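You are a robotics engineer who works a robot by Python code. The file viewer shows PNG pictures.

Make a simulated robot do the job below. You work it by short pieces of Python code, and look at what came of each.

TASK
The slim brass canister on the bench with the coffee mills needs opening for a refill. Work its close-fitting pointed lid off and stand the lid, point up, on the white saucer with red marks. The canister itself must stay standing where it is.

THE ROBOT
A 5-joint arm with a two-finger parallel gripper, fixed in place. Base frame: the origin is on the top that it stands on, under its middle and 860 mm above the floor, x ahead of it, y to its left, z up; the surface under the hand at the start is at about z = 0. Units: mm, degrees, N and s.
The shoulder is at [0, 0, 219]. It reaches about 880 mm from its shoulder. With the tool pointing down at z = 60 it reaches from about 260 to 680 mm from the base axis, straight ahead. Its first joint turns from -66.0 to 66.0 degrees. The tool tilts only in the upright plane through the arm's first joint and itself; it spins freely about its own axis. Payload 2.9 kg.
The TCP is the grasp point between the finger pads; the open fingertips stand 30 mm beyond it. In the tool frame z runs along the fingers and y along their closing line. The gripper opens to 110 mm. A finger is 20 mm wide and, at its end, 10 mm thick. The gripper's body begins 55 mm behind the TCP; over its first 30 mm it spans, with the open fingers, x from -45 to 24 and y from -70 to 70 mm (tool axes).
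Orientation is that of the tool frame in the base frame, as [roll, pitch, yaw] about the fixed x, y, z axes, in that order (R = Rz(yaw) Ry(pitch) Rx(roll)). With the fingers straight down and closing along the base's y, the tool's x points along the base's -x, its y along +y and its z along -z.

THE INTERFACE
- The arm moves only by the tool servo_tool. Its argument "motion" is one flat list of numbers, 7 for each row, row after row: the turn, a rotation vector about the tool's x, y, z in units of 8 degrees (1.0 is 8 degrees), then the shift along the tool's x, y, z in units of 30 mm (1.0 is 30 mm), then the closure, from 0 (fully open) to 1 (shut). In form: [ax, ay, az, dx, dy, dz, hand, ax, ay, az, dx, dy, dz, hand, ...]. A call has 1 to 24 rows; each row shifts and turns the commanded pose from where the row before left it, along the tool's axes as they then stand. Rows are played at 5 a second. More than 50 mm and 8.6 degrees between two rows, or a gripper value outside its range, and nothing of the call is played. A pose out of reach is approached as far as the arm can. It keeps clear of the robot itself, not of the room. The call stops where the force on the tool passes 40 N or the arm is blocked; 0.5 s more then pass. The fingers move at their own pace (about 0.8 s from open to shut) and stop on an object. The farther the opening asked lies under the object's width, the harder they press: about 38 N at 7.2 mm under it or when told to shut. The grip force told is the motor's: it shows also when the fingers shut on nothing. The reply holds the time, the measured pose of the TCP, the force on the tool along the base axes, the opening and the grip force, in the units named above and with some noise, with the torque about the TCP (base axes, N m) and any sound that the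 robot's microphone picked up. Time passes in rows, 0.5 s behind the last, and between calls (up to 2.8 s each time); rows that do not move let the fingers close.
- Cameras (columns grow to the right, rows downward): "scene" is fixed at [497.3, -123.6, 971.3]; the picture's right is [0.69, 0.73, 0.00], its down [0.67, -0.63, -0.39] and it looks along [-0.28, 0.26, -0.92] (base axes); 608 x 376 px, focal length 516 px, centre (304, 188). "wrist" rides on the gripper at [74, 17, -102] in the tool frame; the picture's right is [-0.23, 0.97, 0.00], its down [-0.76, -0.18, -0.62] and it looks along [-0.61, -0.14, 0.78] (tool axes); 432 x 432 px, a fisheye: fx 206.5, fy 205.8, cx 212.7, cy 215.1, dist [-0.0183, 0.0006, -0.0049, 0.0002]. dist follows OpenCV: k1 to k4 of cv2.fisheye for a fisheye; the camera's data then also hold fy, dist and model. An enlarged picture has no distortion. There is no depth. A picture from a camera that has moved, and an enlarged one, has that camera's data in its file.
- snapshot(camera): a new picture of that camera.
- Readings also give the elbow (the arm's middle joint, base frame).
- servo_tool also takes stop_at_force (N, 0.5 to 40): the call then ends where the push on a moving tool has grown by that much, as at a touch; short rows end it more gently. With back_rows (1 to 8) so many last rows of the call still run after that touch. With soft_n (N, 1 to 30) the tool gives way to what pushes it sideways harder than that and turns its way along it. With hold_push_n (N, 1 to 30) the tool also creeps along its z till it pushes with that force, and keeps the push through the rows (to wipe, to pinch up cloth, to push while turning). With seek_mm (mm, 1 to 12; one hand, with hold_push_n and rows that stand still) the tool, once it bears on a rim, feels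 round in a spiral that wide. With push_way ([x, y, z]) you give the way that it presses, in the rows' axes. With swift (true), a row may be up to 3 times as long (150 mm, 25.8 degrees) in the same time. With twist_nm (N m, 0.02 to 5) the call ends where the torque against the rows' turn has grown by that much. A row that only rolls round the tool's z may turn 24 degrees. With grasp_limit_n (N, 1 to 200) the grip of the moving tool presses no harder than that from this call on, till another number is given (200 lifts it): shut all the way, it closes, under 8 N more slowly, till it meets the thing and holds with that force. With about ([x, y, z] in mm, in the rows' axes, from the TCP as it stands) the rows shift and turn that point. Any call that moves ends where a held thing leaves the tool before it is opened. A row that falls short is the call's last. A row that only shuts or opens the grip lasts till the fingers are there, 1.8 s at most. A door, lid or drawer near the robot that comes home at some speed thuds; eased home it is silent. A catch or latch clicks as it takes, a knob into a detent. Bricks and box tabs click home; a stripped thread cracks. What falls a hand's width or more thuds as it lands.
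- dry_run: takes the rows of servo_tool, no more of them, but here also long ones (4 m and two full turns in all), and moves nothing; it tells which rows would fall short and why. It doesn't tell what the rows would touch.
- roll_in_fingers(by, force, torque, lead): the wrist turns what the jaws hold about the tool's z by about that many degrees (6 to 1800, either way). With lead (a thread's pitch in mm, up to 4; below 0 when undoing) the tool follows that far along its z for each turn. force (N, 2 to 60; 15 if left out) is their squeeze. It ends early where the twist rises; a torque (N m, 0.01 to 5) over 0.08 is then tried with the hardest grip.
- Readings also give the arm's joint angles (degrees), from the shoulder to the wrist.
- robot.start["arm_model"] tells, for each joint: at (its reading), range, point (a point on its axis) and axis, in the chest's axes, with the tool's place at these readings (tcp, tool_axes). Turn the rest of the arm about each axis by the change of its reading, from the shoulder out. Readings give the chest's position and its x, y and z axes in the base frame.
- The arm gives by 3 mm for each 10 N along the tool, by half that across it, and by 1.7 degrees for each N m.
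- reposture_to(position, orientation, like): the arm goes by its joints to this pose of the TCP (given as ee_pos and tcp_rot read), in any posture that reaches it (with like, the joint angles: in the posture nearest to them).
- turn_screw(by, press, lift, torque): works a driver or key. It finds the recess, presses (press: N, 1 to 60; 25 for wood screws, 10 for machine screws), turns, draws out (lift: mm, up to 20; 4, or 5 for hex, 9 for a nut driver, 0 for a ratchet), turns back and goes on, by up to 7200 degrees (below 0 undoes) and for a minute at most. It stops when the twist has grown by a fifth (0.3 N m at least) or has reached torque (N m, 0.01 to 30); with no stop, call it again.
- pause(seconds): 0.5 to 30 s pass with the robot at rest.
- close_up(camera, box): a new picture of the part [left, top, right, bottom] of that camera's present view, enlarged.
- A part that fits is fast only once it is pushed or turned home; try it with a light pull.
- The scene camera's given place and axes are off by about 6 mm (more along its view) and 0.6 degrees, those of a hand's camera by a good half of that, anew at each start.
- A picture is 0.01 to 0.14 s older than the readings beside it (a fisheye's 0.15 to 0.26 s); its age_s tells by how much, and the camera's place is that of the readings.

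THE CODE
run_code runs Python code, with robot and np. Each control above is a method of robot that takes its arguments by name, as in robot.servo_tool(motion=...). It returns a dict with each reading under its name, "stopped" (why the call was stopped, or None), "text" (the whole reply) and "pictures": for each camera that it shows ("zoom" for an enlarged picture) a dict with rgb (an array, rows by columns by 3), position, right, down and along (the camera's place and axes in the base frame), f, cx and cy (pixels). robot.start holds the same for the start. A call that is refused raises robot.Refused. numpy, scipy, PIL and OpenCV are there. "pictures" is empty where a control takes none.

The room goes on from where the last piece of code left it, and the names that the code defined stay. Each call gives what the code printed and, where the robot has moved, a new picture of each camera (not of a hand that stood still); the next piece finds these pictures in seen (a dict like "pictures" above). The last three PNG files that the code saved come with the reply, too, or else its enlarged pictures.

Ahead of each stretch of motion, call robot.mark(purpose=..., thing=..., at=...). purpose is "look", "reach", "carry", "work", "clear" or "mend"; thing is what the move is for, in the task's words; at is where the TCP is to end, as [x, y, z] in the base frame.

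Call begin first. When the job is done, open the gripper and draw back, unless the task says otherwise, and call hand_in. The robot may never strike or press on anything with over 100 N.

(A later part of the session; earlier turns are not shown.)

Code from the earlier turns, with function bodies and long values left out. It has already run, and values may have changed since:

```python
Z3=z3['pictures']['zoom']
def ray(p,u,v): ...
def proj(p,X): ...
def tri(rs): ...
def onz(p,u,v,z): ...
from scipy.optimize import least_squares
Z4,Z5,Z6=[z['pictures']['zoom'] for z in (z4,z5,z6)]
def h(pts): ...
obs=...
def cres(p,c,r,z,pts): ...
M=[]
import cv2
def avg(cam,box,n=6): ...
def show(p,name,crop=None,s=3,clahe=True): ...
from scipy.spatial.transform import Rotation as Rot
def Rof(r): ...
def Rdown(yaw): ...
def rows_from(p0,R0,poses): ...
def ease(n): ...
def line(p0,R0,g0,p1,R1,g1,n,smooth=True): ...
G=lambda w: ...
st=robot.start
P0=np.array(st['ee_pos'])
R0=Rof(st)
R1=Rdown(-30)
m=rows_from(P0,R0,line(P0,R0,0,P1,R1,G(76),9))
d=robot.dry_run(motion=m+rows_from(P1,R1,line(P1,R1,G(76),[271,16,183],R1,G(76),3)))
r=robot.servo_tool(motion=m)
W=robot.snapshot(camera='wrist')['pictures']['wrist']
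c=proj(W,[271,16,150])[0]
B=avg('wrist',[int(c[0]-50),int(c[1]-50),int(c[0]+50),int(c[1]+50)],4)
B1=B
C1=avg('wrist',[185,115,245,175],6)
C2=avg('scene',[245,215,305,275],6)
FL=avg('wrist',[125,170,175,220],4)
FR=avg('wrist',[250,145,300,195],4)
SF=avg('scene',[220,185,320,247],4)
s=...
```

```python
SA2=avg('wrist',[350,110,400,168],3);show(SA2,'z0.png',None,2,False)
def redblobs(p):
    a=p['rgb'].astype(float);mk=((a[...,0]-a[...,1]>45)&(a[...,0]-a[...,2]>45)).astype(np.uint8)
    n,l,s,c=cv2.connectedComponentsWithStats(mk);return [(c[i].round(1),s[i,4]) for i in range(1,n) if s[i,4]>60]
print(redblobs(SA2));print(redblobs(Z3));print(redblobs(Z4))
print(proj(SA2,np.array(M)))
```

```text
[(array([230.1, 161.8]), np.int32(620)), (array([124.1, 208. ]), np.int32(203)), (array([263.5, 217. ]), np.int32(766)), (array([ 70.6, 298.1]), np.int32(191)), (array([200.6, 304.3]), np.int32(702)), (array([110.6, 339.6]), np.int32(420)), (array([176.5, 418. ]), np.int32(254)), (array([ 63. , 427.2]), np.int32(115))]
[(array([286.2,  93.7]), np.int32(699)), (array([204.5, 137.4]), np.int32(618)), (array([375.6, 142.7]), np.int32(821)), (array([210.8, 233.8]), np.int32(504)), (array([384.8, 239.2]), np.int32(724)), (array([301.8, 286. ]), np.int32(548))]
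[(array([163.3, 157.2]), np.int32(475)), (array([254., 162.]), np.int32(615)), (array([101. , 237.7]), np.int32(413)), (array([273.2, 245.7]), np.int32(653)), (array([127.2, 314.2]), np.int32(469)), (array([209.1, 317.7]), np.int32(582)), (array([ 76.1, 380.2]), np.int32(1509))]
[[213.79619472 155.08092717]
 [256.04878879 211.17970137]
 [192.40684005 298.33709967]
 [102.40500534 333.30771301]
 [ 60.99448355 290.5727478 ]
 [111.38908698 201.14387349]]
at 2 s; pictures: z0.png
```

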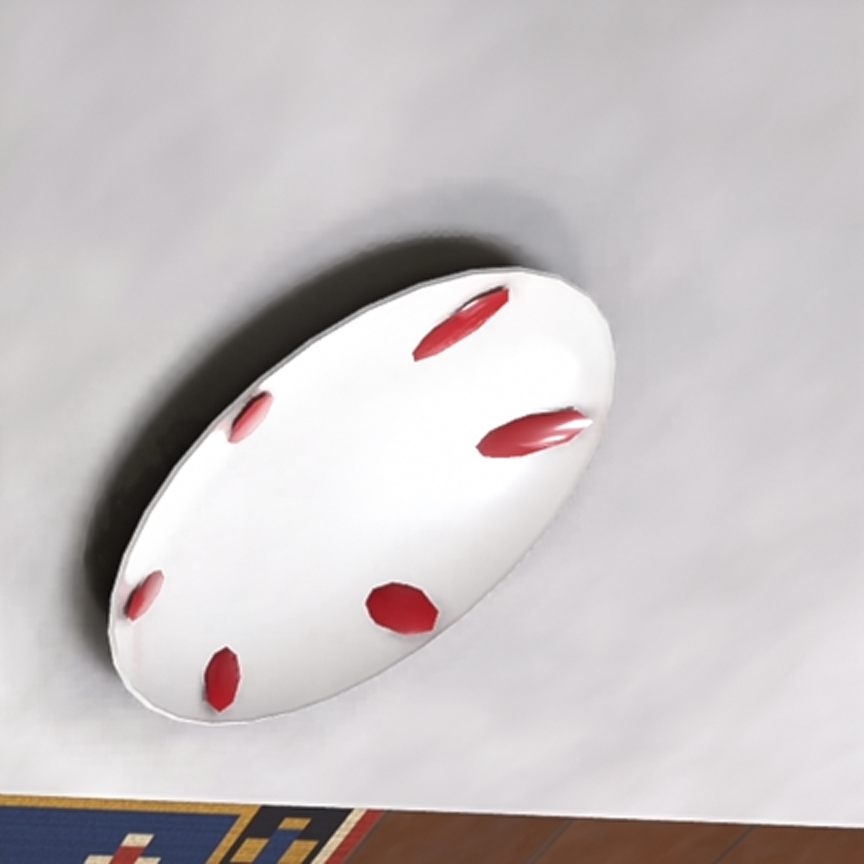

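```python
poses={'w':(P0,R0,110.3),'w2':(np.array(r['ee_pos']),Rof(r),77.1)}
marks={'s':(Z3,[(286.2,93.7),(375.6,142.7),(384.8,239.2),(301.8,286),(210.8,233.8),(204.5,137.4)]),
'w':(Z4,[(254,162),(273.2,245.7),(209.1,317.7),(127.2,314.2),(101,237.7),(163.3,157.2)]),
'w2':(SA2,[(230.1,161.8),(265.5,216),(200.6,304.3),(110.6,339.6),(71.2,297.5),(124.1,208)])}
fing=[('w2','w2',FL,h([555,244]),1,-1),('w2','w2',FL,h([709,572]),-1,-1),('w2','w2',FR,h([246,303]),1,1),('w2','w2',FR,h([265,675]),-1,1),
('s','w2',SF,h([897,467]),-1,1),('s','w2',SF,h([291,605]),-1,-1),('w','w',Z4,h([438,659]),1,1)]
def unpack(x):
    d=dict(ws=x[:6],ss=x[6:12],can=x[12:24],sau=x[24:29],fd=x[29:31]);d['pn']={k:x[31+6*i:37+6*i] for i,k in enumerate(poses)};return d
def tpose(d,k):
    p,R,w=poses[k];n=d['pn'][k];return p+n[:3],Rot.from_rotvec(n[3:],degrees=True).as_matrix()@R,w
def fix(d,k,p):
    q=dict(p)
    if k=='s':
        Q=Rot.from_rotvec(d['ss'][3:],degrees=True).as_matrix();q['position']=p['position']+d['ss'][:3]
    else:
        p0,Ra,_=poses[k];p1,Rb,_=tpose(d,k)
        Q=Rb@Rot.from_rotvec(d['ws'][3:],degrees=True).as_matrix()@Ra.T
        q['position']=p1+Rb@(Ra.T@(p['position']-p0)+d['ws'][:3])
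    for a in('right','down','along'):q[a]=Q@p[a]
    return q
def cres(p,c,r_,z,pts):
    Q=np.array([onz(p,u,v,z) for u,v in pts]);return np.hypot(Q[:,0]-c[0],Q[:,1]-c[1])-r_
def F(x):
    d=unpack(x);res=[d['ws'][:3]/2.5,d['ws'][3:]/.3,d['ss'][:3]/5,d['ss'][3:]/.5,[d['fd'][0]/.6,(d['fd'][1]-10)/.4]]
    for n in d['pn'].values(): res+=[n[:3]/.4,n[3:]/.1]
    c=d['can'][:2];rb,rl,rr,rt,zt,zlt,zlb,za,zb,zc=d['can'][2:]
    for k,(p,o) in obs.items():
        p=fix(d,k,p)
        for nm,r_,z in(('tip',rt,zt),('lidt',rl,zlt),('lidb',rl,zlb),('r1',rr,za),('r2',rr,zb),('r3',rr,zc),('bot',rb,0)):
            if nm in o: res.append(cres(p,c,r_,z,o[nm])/.25)
    sx,sy,sz,sr,sa=d['sau'];a=np.radians(sa-60*np.arange(6));X=np.stack([sx+sr*np.cos(a),sy+sr*np.sin(a),np.full(6,sz)],1)
    for k,(p,u) in marks.items(): res.append((proj(fix(d,k,p),X)-u).ravel()/1.5)
    for k,pk,p,u,sx_,sy_ in fing:
        pp,R,w=tpose(d,pk);X=pp+R@np.array([sx_*d['fd'][1],sy_*(w/2+d['fd'][0]),30])
        res.append((proj(fix(d,k,p),X)[0]-u)/2)
    return np.concatenate(res)
x0=np.concatenate([np.zeros(12),[272,17,25,26,26,4,200,172,170,151,73,20],[492,265,10,43,133],[0,10],np.zeros(12)])
sol=least_squares(F,x0);D=unpack(sol.x);sd=unpack(np.sqrt(np.diag(np.linalg.inv(sol.jac.T@sol.jac))))
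np.set_printoptions(suppress=True,precision=2,linewidth=150)
for k in D: print(k,D[k],'\n  +-',sd[k])
print(np.std(sol.fun),sol.fun[-14:])
```

```text
ws [-3.48 -1.01  3.54 -0.11 -0.16 -0.42] 
  +- [0.35 0.29 0.53 0.08 0.08 0.11]
ss [ 1.96 -1.42  0.71  0.23  0.07 -0.11] 
  +- [1.25 1.25 2.12 0.05 0.07 0.16]
can [275.54  16.73  25.45  26.07  26.     4.05 198.65 171.44 169.39 149.85  72.36  19.64] 
  +- [0.38 0.38 0.28 0.12 0.12 0.07 0.57 0.62 0.72 0.71 0.93 1.18]
sau [493.07 263.45  11.19  43.22 134.73] 
  +- [0.85 0.9  1.34 0.22 0.25]
fd [0.95 9.79] 
  +- [0.18 0.1 ]
pn {'w': array([ 0.29, -0.26, -0.25, -0.11, -0.07,  0.02]), 'w2': array([-0.3 ,  0.27,  0.24,  0.13, -0.  ,  0.05])} 
  +- {'w': array([0.35, 0.35, 0.35, 0.08, 0.08, 0.07]), 'w2': array([0.35, 0.34, 0.34, 0.07, 0.08, 0.08])}
0.7011607585262506 [ 0.2  -0.82 -0.16  0.65 -0.43 -0.34  0.74 -0.31  0.72  0.03  0.6  -0.24 -0.89  1.56]
at 2 s; pictures: none, as the robot has not moved
```

```python
for k,p in (('w',Z6),('w2',B1),('w2',seen['wrist'])):
    p0,Ra,_=poses[k];print(k,Ra.T@(p['position']-p0),Ra.T@p['along']*100,Ra.T@p['right']*100)
print(r['pictures'].keys())
if 'wrist' in r['pictures']: print(r['pictures']['wrist']['position'])
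print(s.keys(), d.keys())
dd=robot.dry_run(motion=[0,0,0,0,0,1,G(76)]);print({k:v for k,v in dd.items() if k!='pictures'})
am=robot.start['arm_model']
def fk(j):
    p=np.array(am['tcp'],float);R=np.array(am['tool_axes']).T
    for i in reversed(range(7)):
        ax=np.array(am['axis'][i]);
        if np.linalg.norm(ax)<.5: continue
        Q=Rot.from_rotvec(ax*(j[i]-am['at'][i]),degrees=True).as_matrix();o=np.array(am['point'][i]);p=o+Q@(p-o);R=Q@R
    return p+[0,0,219],Rot.from_matrix(R).as_euler('xyz',degrees=True)
print(fk(r['joint angles']),fk(st['joint angles']))
```

```text
w [  74.03   17.67 -101.9 ] [-60.58 -13.99  78.31] [-22.49  97.44   0.02]
w2 [  74.36   17.42 -102.5 ] [-60.71 -14.25  78.17] [-22.83  97.36   0.02]
w2 [  74.36   17.42 -102.5 ] [-60.71 -14.25  78.17] [-22.83  97.36   0.02]
dict_keys([])
dict_keys(['stopped', 'text', 'taken', 'pictures']) dict_keys(['stopped', 'text', 'every row is in reach', 'pictures'])
{'stopped': None, 'text': 'every row is in reach', 'every row is in reach': ''}
(array([272.02,  15.19, 241.83]), array([-179.83,   -0.26,  150.  ])) (array([390.12, 117.77, 386.75]), array([-180.  ,   -0.01, -180.  ]))
at 2 s; pictures: scene, wrist
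```

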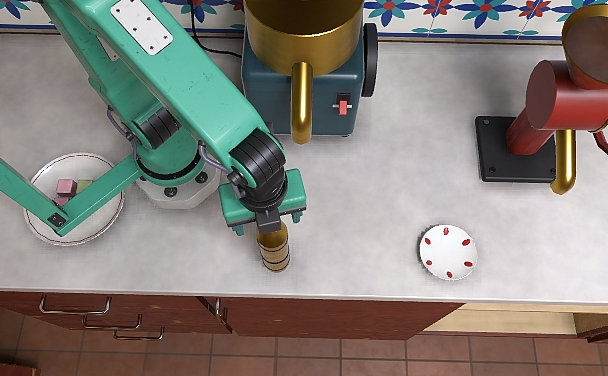

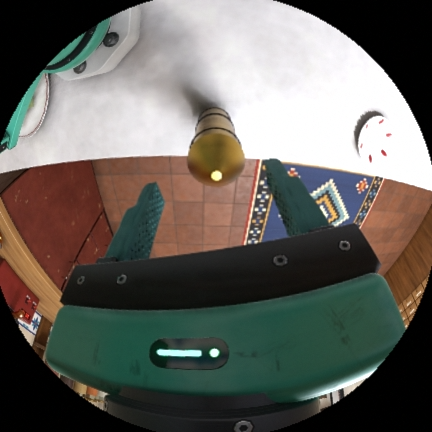

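```python
def camR(p):
    U,_,Vt=np.linalg.svd(np.stack([p['right'],p['down'],p['along']],1));return U@Vt
Rt0=np.array(am['tool_axes']).T;MR=Rt0.T@camR(Z6);MP=np.array([74.25,17.5,-102.15])
def toolpose(p):
    R=camR(p)@MR.T;return p['position']-R@MP,R
poses={'w':(*toolpose(Z6),110.0),'w2':(*toolpose(B1),77.1)}
def F2(x):
    d=unpack(x);return np.concatenate([F(x)]+[np.concatenate([n[:3]/.15,n[3:]/.03]) for n in d['pn'].values()])
sol=least_squares(F2,sol.x);D=unpack(sol.x)
for k in D: print(k,D[k])
print(np.std(sol.fun),poses['w2'][0],Rot.from_matrix(poses['w2'][1]).as_euler('xyz',degrees=True))
```

```text
ws [-3.39 -1.5   2.68 -0.08 -0.15 -0.68]
ss [ 2.87 -1.88  2.63  0.24  0.08  0.03]
can [275.58  16.14  25.44  26.13  26.02   4.06 199.16 171.88 169.93 150.18  72.59  19.81]
sau [492.92 264.47   9.98  43.38 134.92]
fd [1.02 9.79]
pn {'w': array([ 0.14, -0.11, -0.07, -0.05, -0.04,  0.  ]), 'w2': array([-0.15,  0.11,  0.07,  0.06,  0.01,  0.02])}
0.7457614335316616 [272.07  14.65 241.63] [-179.77   -0.07  149.92]
at 2 s; pictures: none, as the robot has not moved
```

```python
def now():
    p=robot.snapshot(camera='wrist')['pictures']['wrist'];return (*toolpose(p),p)
pc,Rc,_=now()
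P2=np.array([275.6,16.3,196.5])
robot.mark(purpose='reach',thing='pointed lid of the brass canister',at=list(P2))
r=robot.servo_tool(motion=rows_from(pc,R1,line(pc,R1,G(76),P2,R1,G(64),5)));print(r['text'])
pc,Rc,W=now();print(pc,Rot.from_matrix(Rc).as_euler('xyz',degrees=True))
c=proj(W,[275,16,170])[0];print(c)
B3=avg('wrist',[int(c[0]-68),int(c[1]-68),int(c[0]+68),int(c[1]+68)],4)
show(B3,'z0.png',None,2,False)
S3=avg('scene',[225,200,325,276],4);show(S3,'z1.png',None,2,False)
```

```text
time: 3.9
ee_pos: [275.8, 17.6, 197.1]
tcp_rot: [-179.9, -0.2, 150.0]
wrist_force: [-0.8, 0.7, 1.0]
torque: [0.01, 0.02, 0.01]
width: 65.7
gripper_force: 0.0
joint angles: [-3.5, -9.0, 0.0, 132.0, 0.0, 57.2, 33.5]
elbow: [-24.5, -2.8, 558.9]
joints allow a turn about the tool's z of: [130.0, -200.0]
chest position: [0.3, -0.1, 219.1]
chest axes: [[1.0, 0.0, 0.0], [0.0, 1.0, 0.0], [0.0, 0.0, 1.0]]
[276.16  16.89 198.07] [-179.88   -0.02  150.05]
[210.56 185.78]
at 4 s; pictures: scene, wrist, z0.png, z1.png
```

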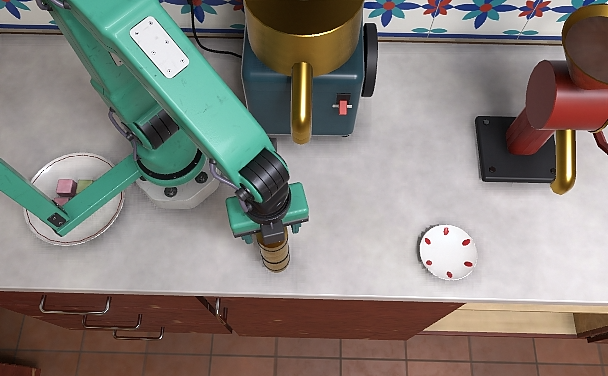

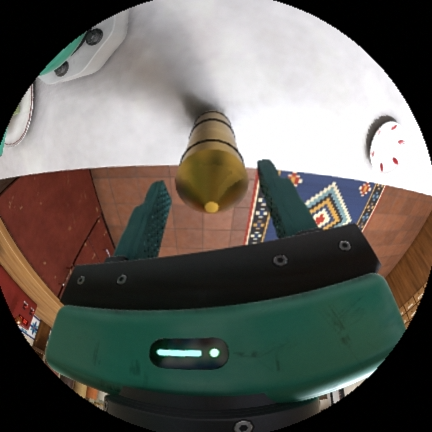

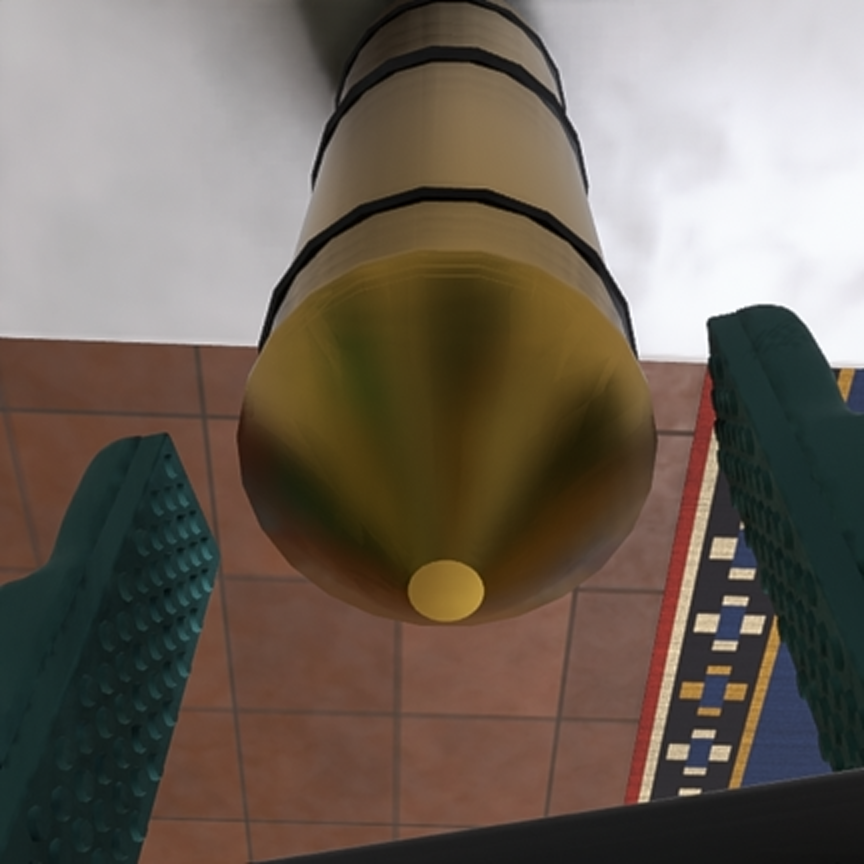

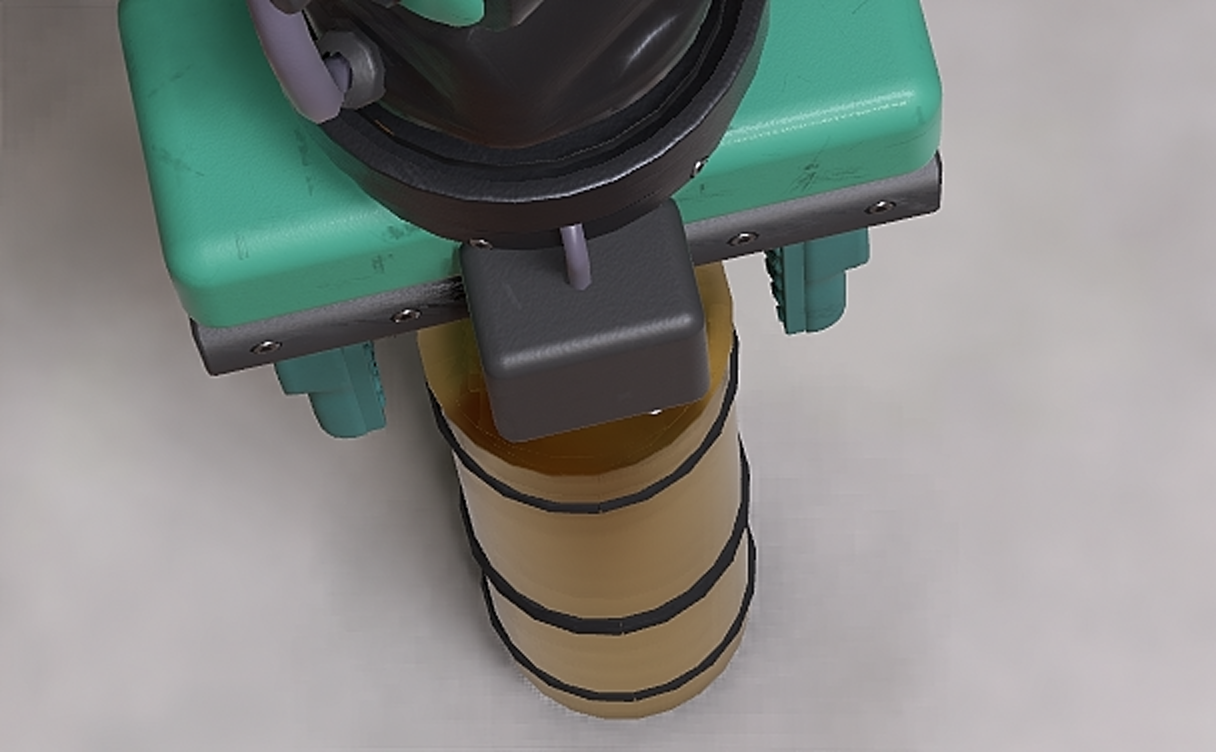

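```python
poses['w3']=(*toolpose(B3),65.5)
obs['w3']=(B3,{'tip':h([(408,591),(485,591),(446,560),(446,622)]),
 'lidb':h([(287,315),(322,282),(366,260),(414,250),(465,251),(514,262),(559,287),(599,320)]),
 'lidt':h([(240,477),(255,525),(284,566),(328,601),(383,622),(510,620),(566,597),(612,561),(642,519),(656,470)]),
 'r1':h([(279,293),(305,254),(338,227),(378,206),(424,194),(470,195),(513,205),(552,224),(590,256)]),
 'r2':h([(335,122),(362,85),(395,64),(432,54),(470,54),(505,65),(537,87),(563,117)])})
fing+=[('w3','w3',B3,h([166,432]),1,-1),('w3','w3',B3,h([220,559]),-1,-1),('w3','w3',B3,h([707,320]),1,1),('s','w3',S3,h([787,334]),-1,1),('s','w3',S3,h([386,427]),-1,-1)]
sol=least_squares(F2,np.concatenate([sol.x,np.zeros(6)]));D=unpack(sol.x)
for k in D: print(k,D[k])
print(np.std(sol.fun))
pp,RR,_=tpose(D,'w3');print('rim bottom in tool',RR.T@(np.array([*D['can'][:2],D['can'][8]])-pp))
E1=avg('wrist',[170,150,206,200],6);E2=avg('wrist',[220,145,256,195],6);E3=avg('wrist',[193,125,233,165],6)
show(E1,'z0.png',None,2,True);show(E2,'z1.png',None,2,True);show(E3,'z2.png',None,2,True)
```

```text
ws [-3.68 -1.48  3.21 -0.06 -0.14 -0.67]
ss [ 2.74 -1.61  0.57  0.25  0.09 -0.02]
can [275.96  16.34  25.22  25.97  25.85   4.06 198.91 172.36 169.74 149.94  72.67  20.01]
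sau [492.89 264.01  10.28  43.29 134.91]
fd [0.88 9.76]
pn {'w': array([ 0.18, -0.1 , -0.11, -0.05, -0.04,  0.  ]), 'w2': array([ 0.16,  0.27,  0.16,  0.07, -0.01,  0.02]), 'w3': array([-0.34, -0.18, -0.05, -0.01,  0.03,  0.  ])}
0.8207981117084936
rim bottom in tool [-0.33 -0.18 28.28]
at 4 s; pictures: z0.png, z1.png, z2.png
```

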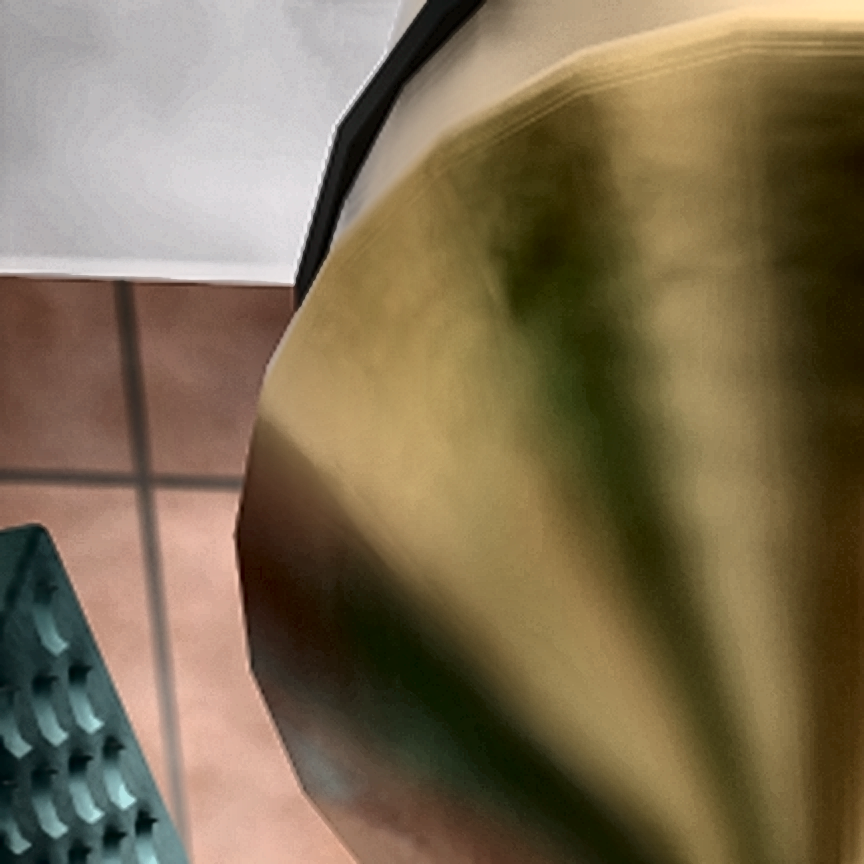

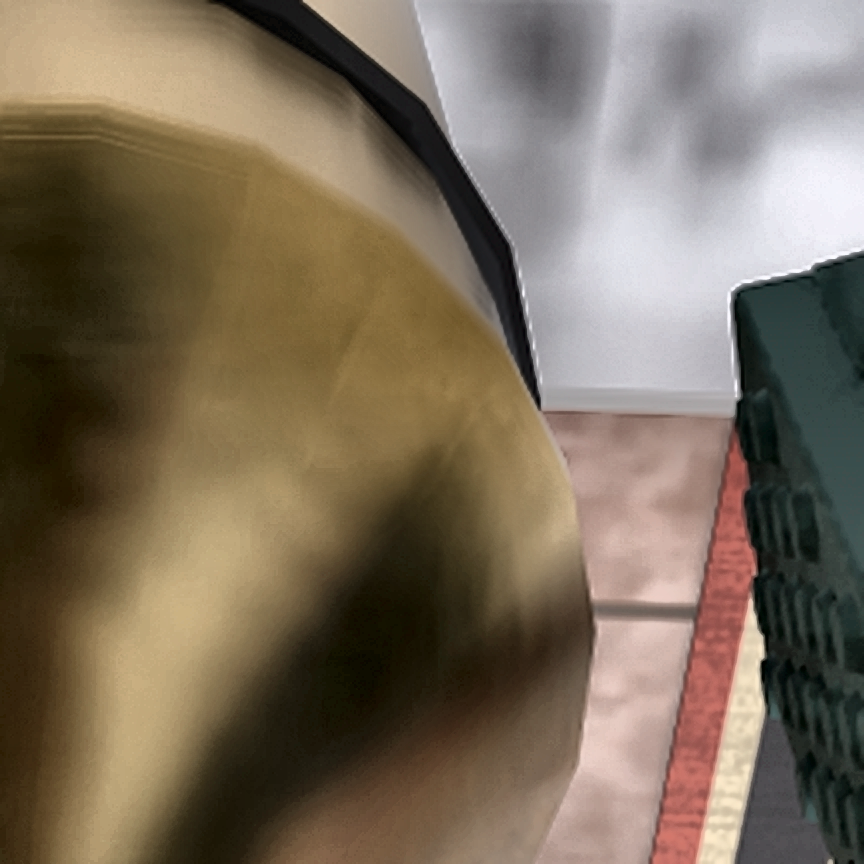

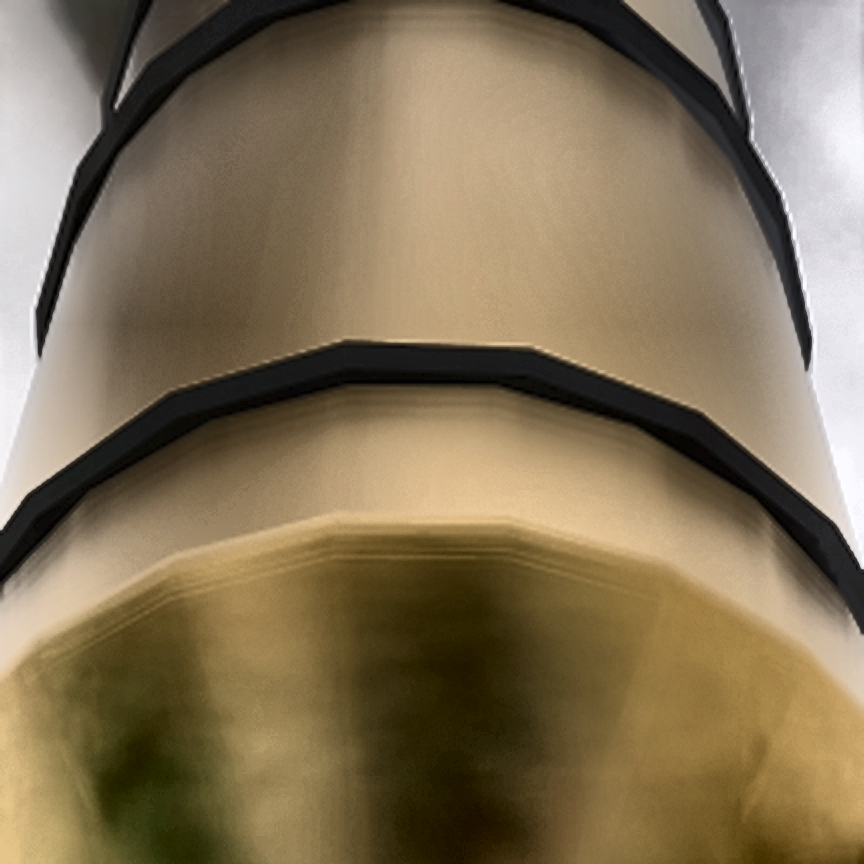

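```python
cc=D['can'][:2]
def sil(p,u,v):
    o,d_=ray(fix(D,'w3',p),*h([u,v]));t=((cc-o[:2])@d_[:2])/(d_[:2]@d_[:2]);X=o+t*d_;return round(np.linalg.norm(X[:2]-cc),2),round(X[2],1)
print('L band',[sil(E1,*q) for q in [(335,238),(318,272),(298,310),(268,368)]],'L lid',sil(E1,235,538))
print('R band',[sil(E2,*q) for q in [(490,295),(512,342),(543,410),(565,455)]],'R lid',sil(E2,595,630))
print('L body',[sil(E1,*q) for q in [(402,0),(383,52)]],[sil(E3,*q) for q in [(36,370),(5,470)]])
print('R body',[sil(E2,*q) for q in [(414,0),(435,100)]],[sil(E3,*q) for q in [(815,385),(850,490)]])
print('ring',sil(E1,335,130),sil(E1,295,285),sil(E2,515,245),sil(E2,541,400))
q=fix(D,'w3',E3)
for z in (150,152,154): print(z,[round(np.linalg.norm(onz(q,*h(u),z)[:2]-cc),2) for u in [(345,383),(500,385),(640,428),(760,497),(205,418),(85,490)]])
show(E1,'z0.png',[110,0,260,220],5,False);show(E2,'z1.png',[170,20,320,260],5,False)
```

```text
L band [(np.float64(24.69), np.float64(151.8)), (np.float64(25.0), np.float64(156.0)), (np.float64(25.37), np.float64(160.7)), (np.float64(25.87), np.float64(167.3))] L lid (np.float64(25.14), np.float64(181.5))
R band [(np.float64(25.12), np.float64(147.9)), (np.float64(25.52), np.float64(154.0)), (np.float64(26.02), np.float64(162.0)), (np.float64(26.39), np.float64(167.1))] R lid (np.float64(25.59), np.float64(181.6))
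L body [(np.float64(24.84), np.float64(120.5)), (np.float64(25.02), np.float64(128.6))] [(np.float64(24.71), np.float64(97.5)), (np.float64(24.79), np.float64(115.0))]
R body [(np.float64(25.43), np.float64(106.3)), (np.float64(25.06), np.float64(121.8))] [(np.float64(25.48), np.float64(100.1)), (np.float64(25.77), np.float64(118.4))]
ring (np.float64(26.18), np.float64(141.2)) (np.float64(25.82), np.float64(158.7)) (np.float64(26.92), np.float64(144.9)) (np.float64(26.06), np.float64(161.0))
150 [np.float64(25.14), np.float64(25.19), np.float64(25.18), np.float64(25.45), np.float64(25.2), np.float64(25.09)]
152 [np.float64(25.78), np.float64(25.83), np.float64(25.75), np.float64(25.89), np.float64(25.77), np.float64(25.55)]
154 [np.float64(26.42), np.float64(26.46), np.float64(26.32), np.float64(26.35), np.float64(26.35), np.float64(26.01)]
at 4 s; pictures: z0.png, z1.png
```

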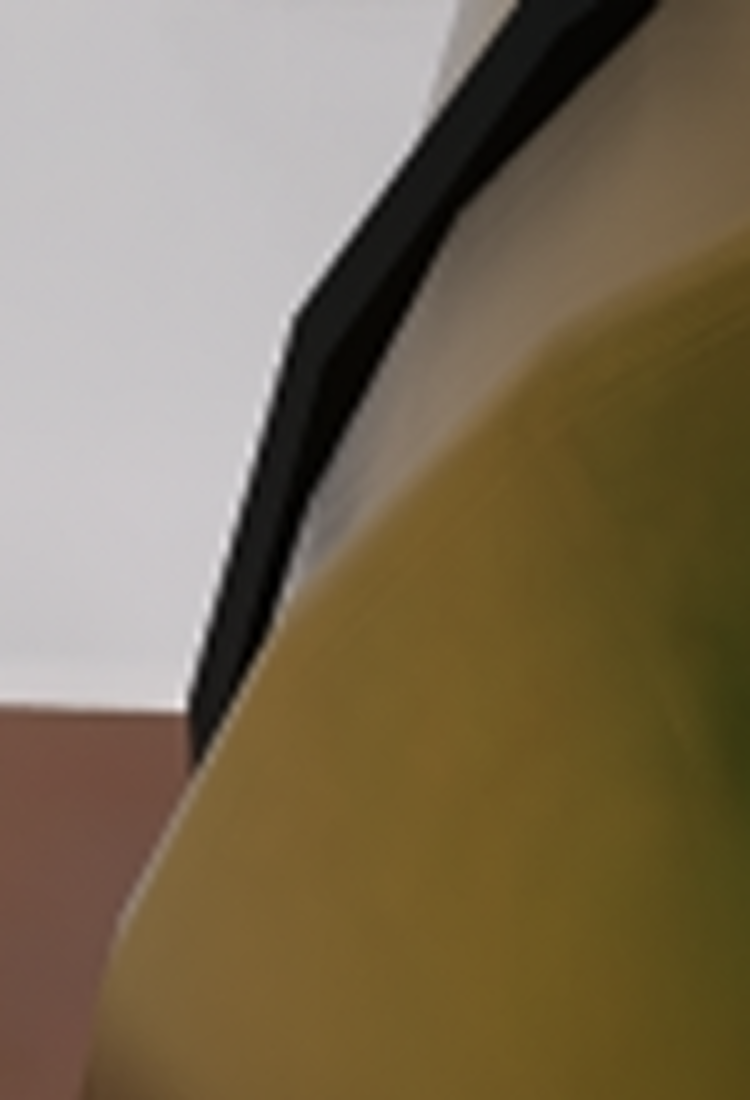

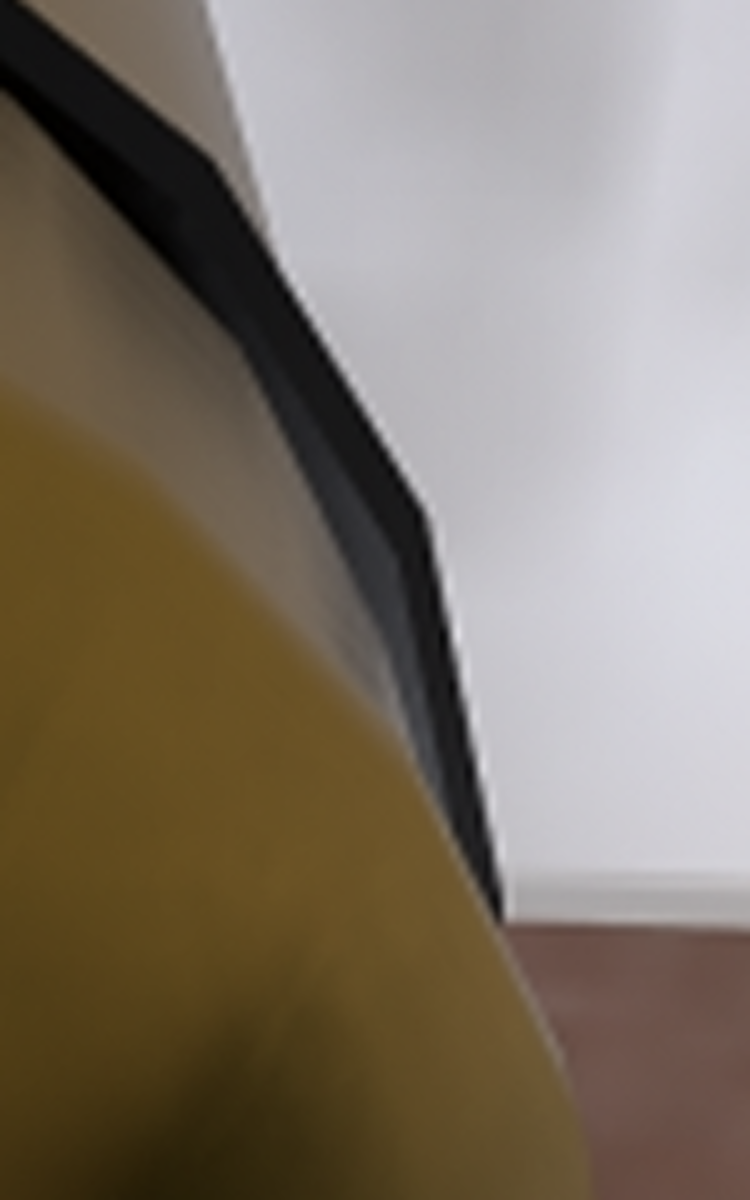

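```python
P3=np.array([276.0,16.5,188.0])
robot.mark(purpose='reach',thing='pointed lid of the brass canister',at=list(P3))
ps=line(pc,R1,G(64),P3,R1,G(64),2)+[(P3,R1,1)]*4
r=robot.servo_tool(motion=rows_from(pc,R1,ps),grasp_limit_n=20);print(r['text'])
pc,Rc,W=now();print(pc,Rot.from_matrix(Rc).as_euler('xyz',degrees=True))
B4=avg('wrist',[142,100,278,236],2);show(B4,'z0.png',None,2,False)
S4=avg('scene',[225,200,325,276],3);show(S4,'z1.png',None,2,False)
```

```text
time: 6.4
ee_pos: [274.8, 15.8, 187.0]
tcp_rot: [-179.9, -0.2, 150.0]
wrist_force: [0.2, -0.2, -0.8]
mean force: [0.2, 0.23, -0.03]
torque: [0.03, 0.02, -0.05]
width: 50.3
gripper_force: 18.3
joint angles: [-3.4, -8.2, 0.0, 133.1, 0.0, 55.2, 33.4]
elbow: [-21.3, -2.9, 557.9]
joints allow a turn about the tool's z of: [130.0, -200.0]
chest position: [0.3, -0.1, 219.1]
chest axes: [[1.0, 0.0, 0.0], [0.0, 1.0, 0.0], [0.0, 0.0, 1.0]]
[274.82  17.39 188.44] [-179.85   -0.04  149.97]
at 6 s; pictures: scene, wrist, z0.png, z1.png
```

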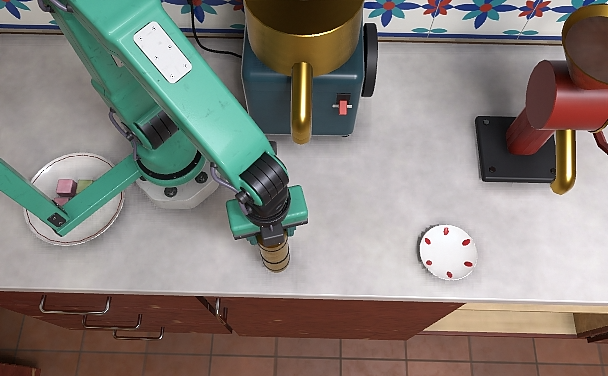

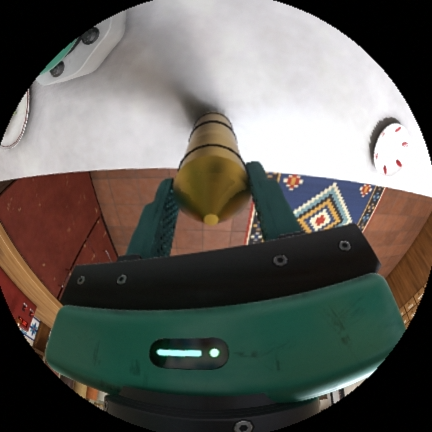

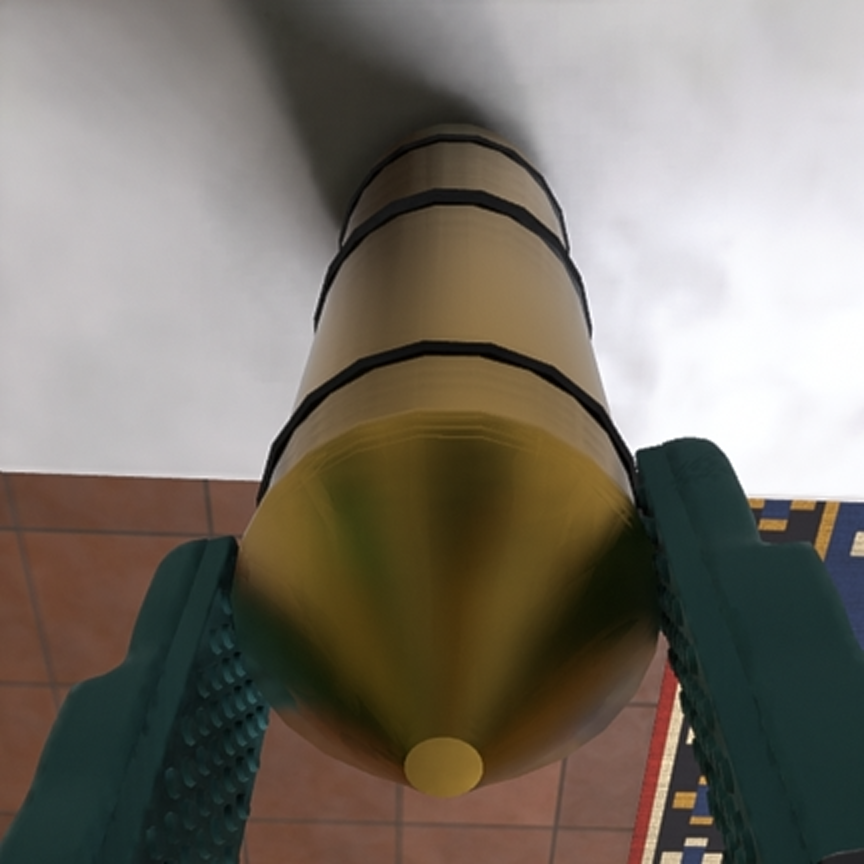

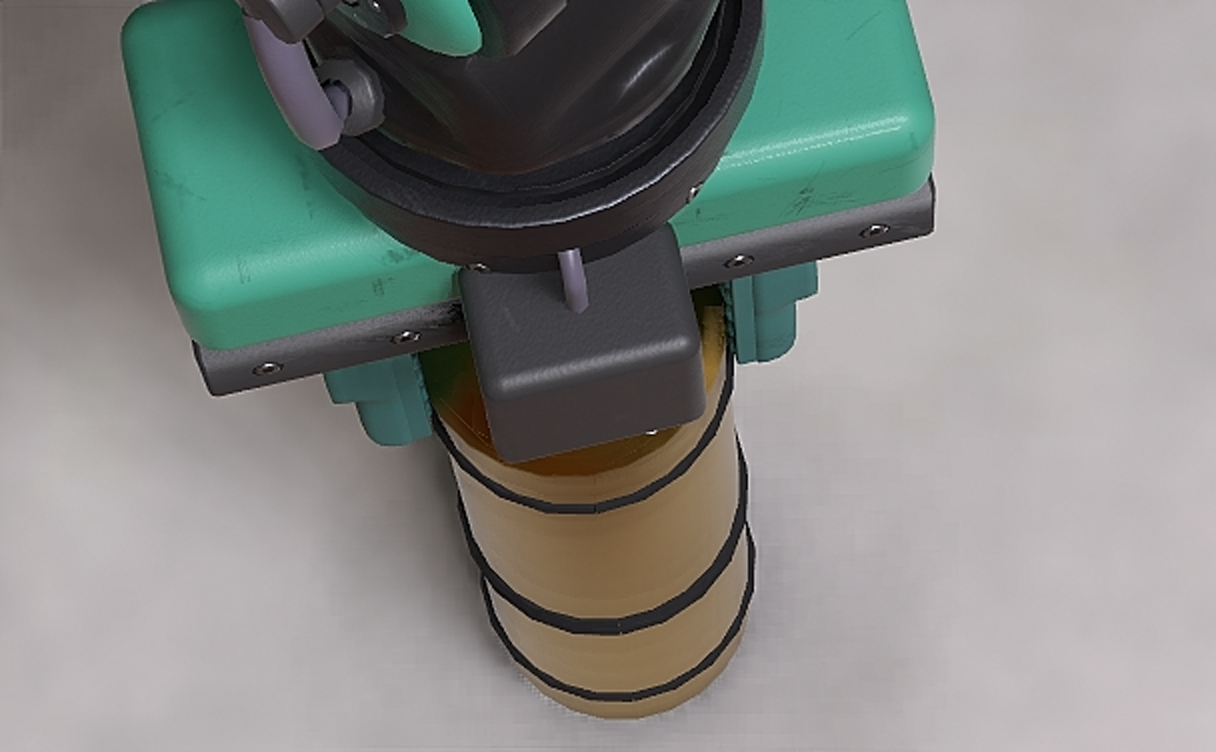

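```python
Pg=pc.copy()
robot.mark(purpose='work',thing='pointed lid of the brass canister',at=list(Pg+[0,0,6]))
ps=[(Pg+[0,0,dz],Rdown(y),1) for dz,y in [(1.2,-25),(2.4,-20),(3.6,-22),(4.8,-26),(6,-30),(6,-30),(6,-30)]]
r=robot.servo_tool(motion=rows_from(Pg,R1,ps));print(r['text'])
pc,Rc,W=now();print(pc,Rot.from_matrix(Rc).as_euler('xyz',degrees=True))
B5=avg('wrist',[142,100,278,236],2);show(B5,'z0.png',None,2,False)
S5=avg('scene',[225,200,325,276],3);show(S5,'z1.png',None,2,False)
```

```text
time: 7.9
ee_pos: [276.4, 16.2, 193.1]
tcp_rot: [-179.9, -0.2, 150.0]
wrist_force: [-0.2, 0.0, -1.7]
mean force: [0.25, -0.04, -0.16]
torque: [0.0, 0.0, -0.02]
width: 50.3
gripper_force: 18.1
joint angles: [-3.5, -8.5, 0.0, 132.4, 0.0, 56.4, 33.5]
elbow: [-24.9, -0.2, 559.9]
joints allow a turn about the tool's z of: [130.0, -200.0]
chest position: [0.3, -0.1, 219.1]
chest axes: [[1.0, 0.0, 0.0], [0.0, 1.0, 0.0], [0.0, 0.0, 1.0]]
[274.59  17.23 193.65] [-179.89   -0.18  149.92]
at 8 s; pictures: scene, wrist, z0.png, z1.png
```

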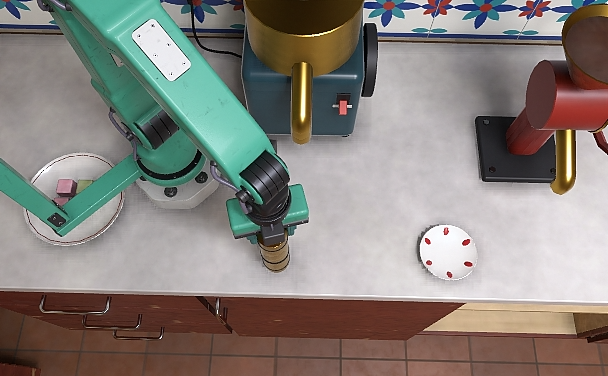

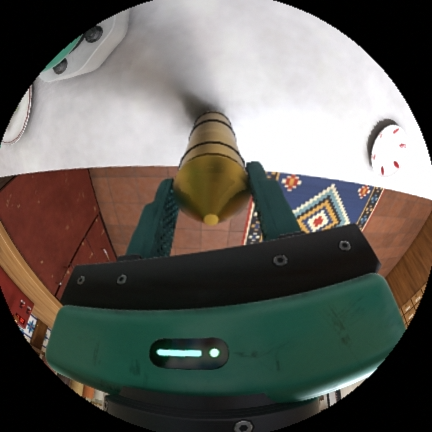

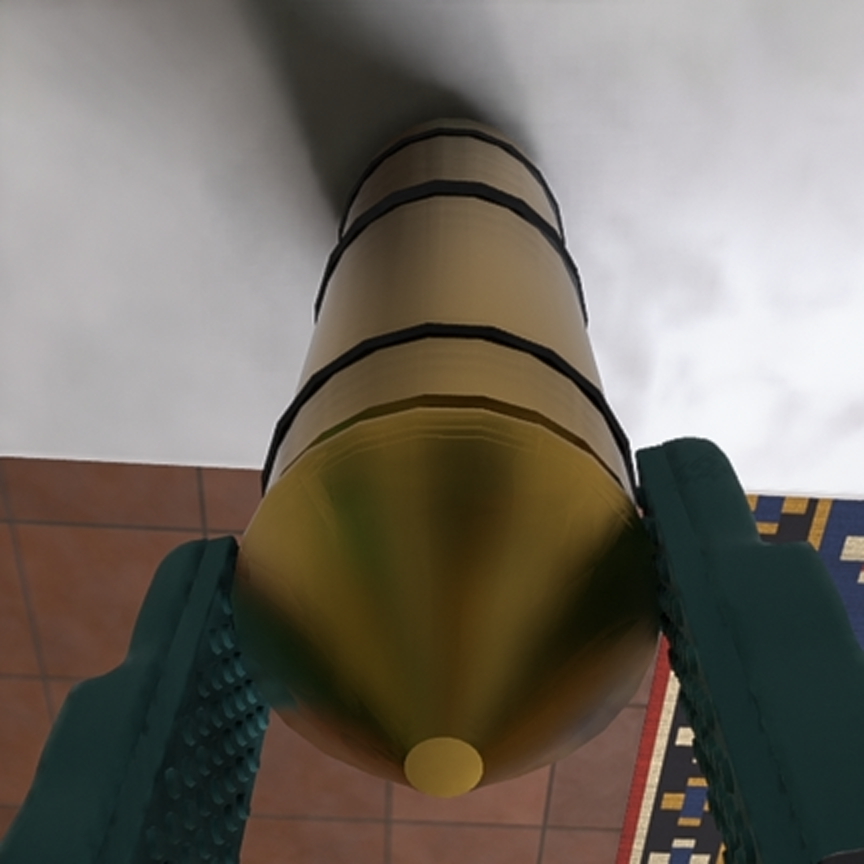

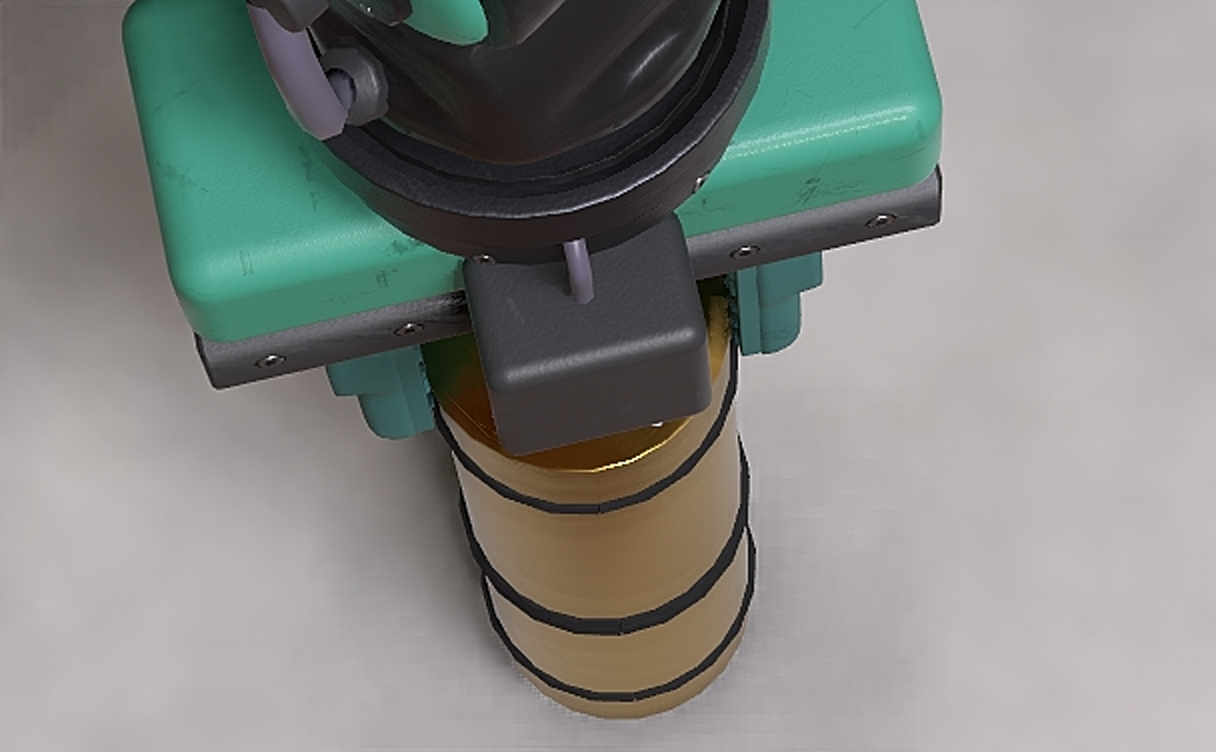

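```python
Pa=pc.copy()
robot.mark(purpose='work',thing='pointed lid of the brass canister',at=list(Pa+[0,0,42]))
ps=[(Pa+[0,0,dz],Rdown(y),1) for dz,y in [(2,-33),(4.5,-37),(7.5,-37),(11,-34),(15,-30),(20,-26),(26,-23),(33,-21),(39,-20),(42,-20)]]
r=robot.servo_tool(motion=rows_from(Pa,R1,ps));print(r['text'])
pc,Rc,W=now();print(pc,Rot.from_matrix(Rc).as_euler('xyz',degrees=True))
B6=avg('wrist',[142,100,278,236],2);show(B6,'z0.png',None,2,False)
S6=avg('scene',[225,200,325,276],3);show(S6,'z1.png',None,2,False)
```

```text
time: 10.4
ee_pos: [275.7, 17.0, 235.7]
tcp_rot: [-180.0, -0.1, 160.1]
wrist_force: [0.3, 0.0, -0.5]
torque: [0.01, 0.02, 0.02]
width: 50.3
gripper_force: 18.5
joint angles: [-3.5, -12.0, 0.0, 127.6, 0.0, 64.5, 23.5]
elbow: [-41.1, -2.1, 558.4]
joints allow a turn about the tool's z of: [140.0, -190.0]
chest position: [0.3, -0.1, 219.1]
chest axes: [[1.0, 0.0, 0.0], [0.0, 1.0, 0.0], [0.0, 0.0, 1.0]]
[275.41  18.46 235.83] [-179.98    0.06  160.06]
at 10 s; pictures: scene, wrist, z0.png, z1.png
```

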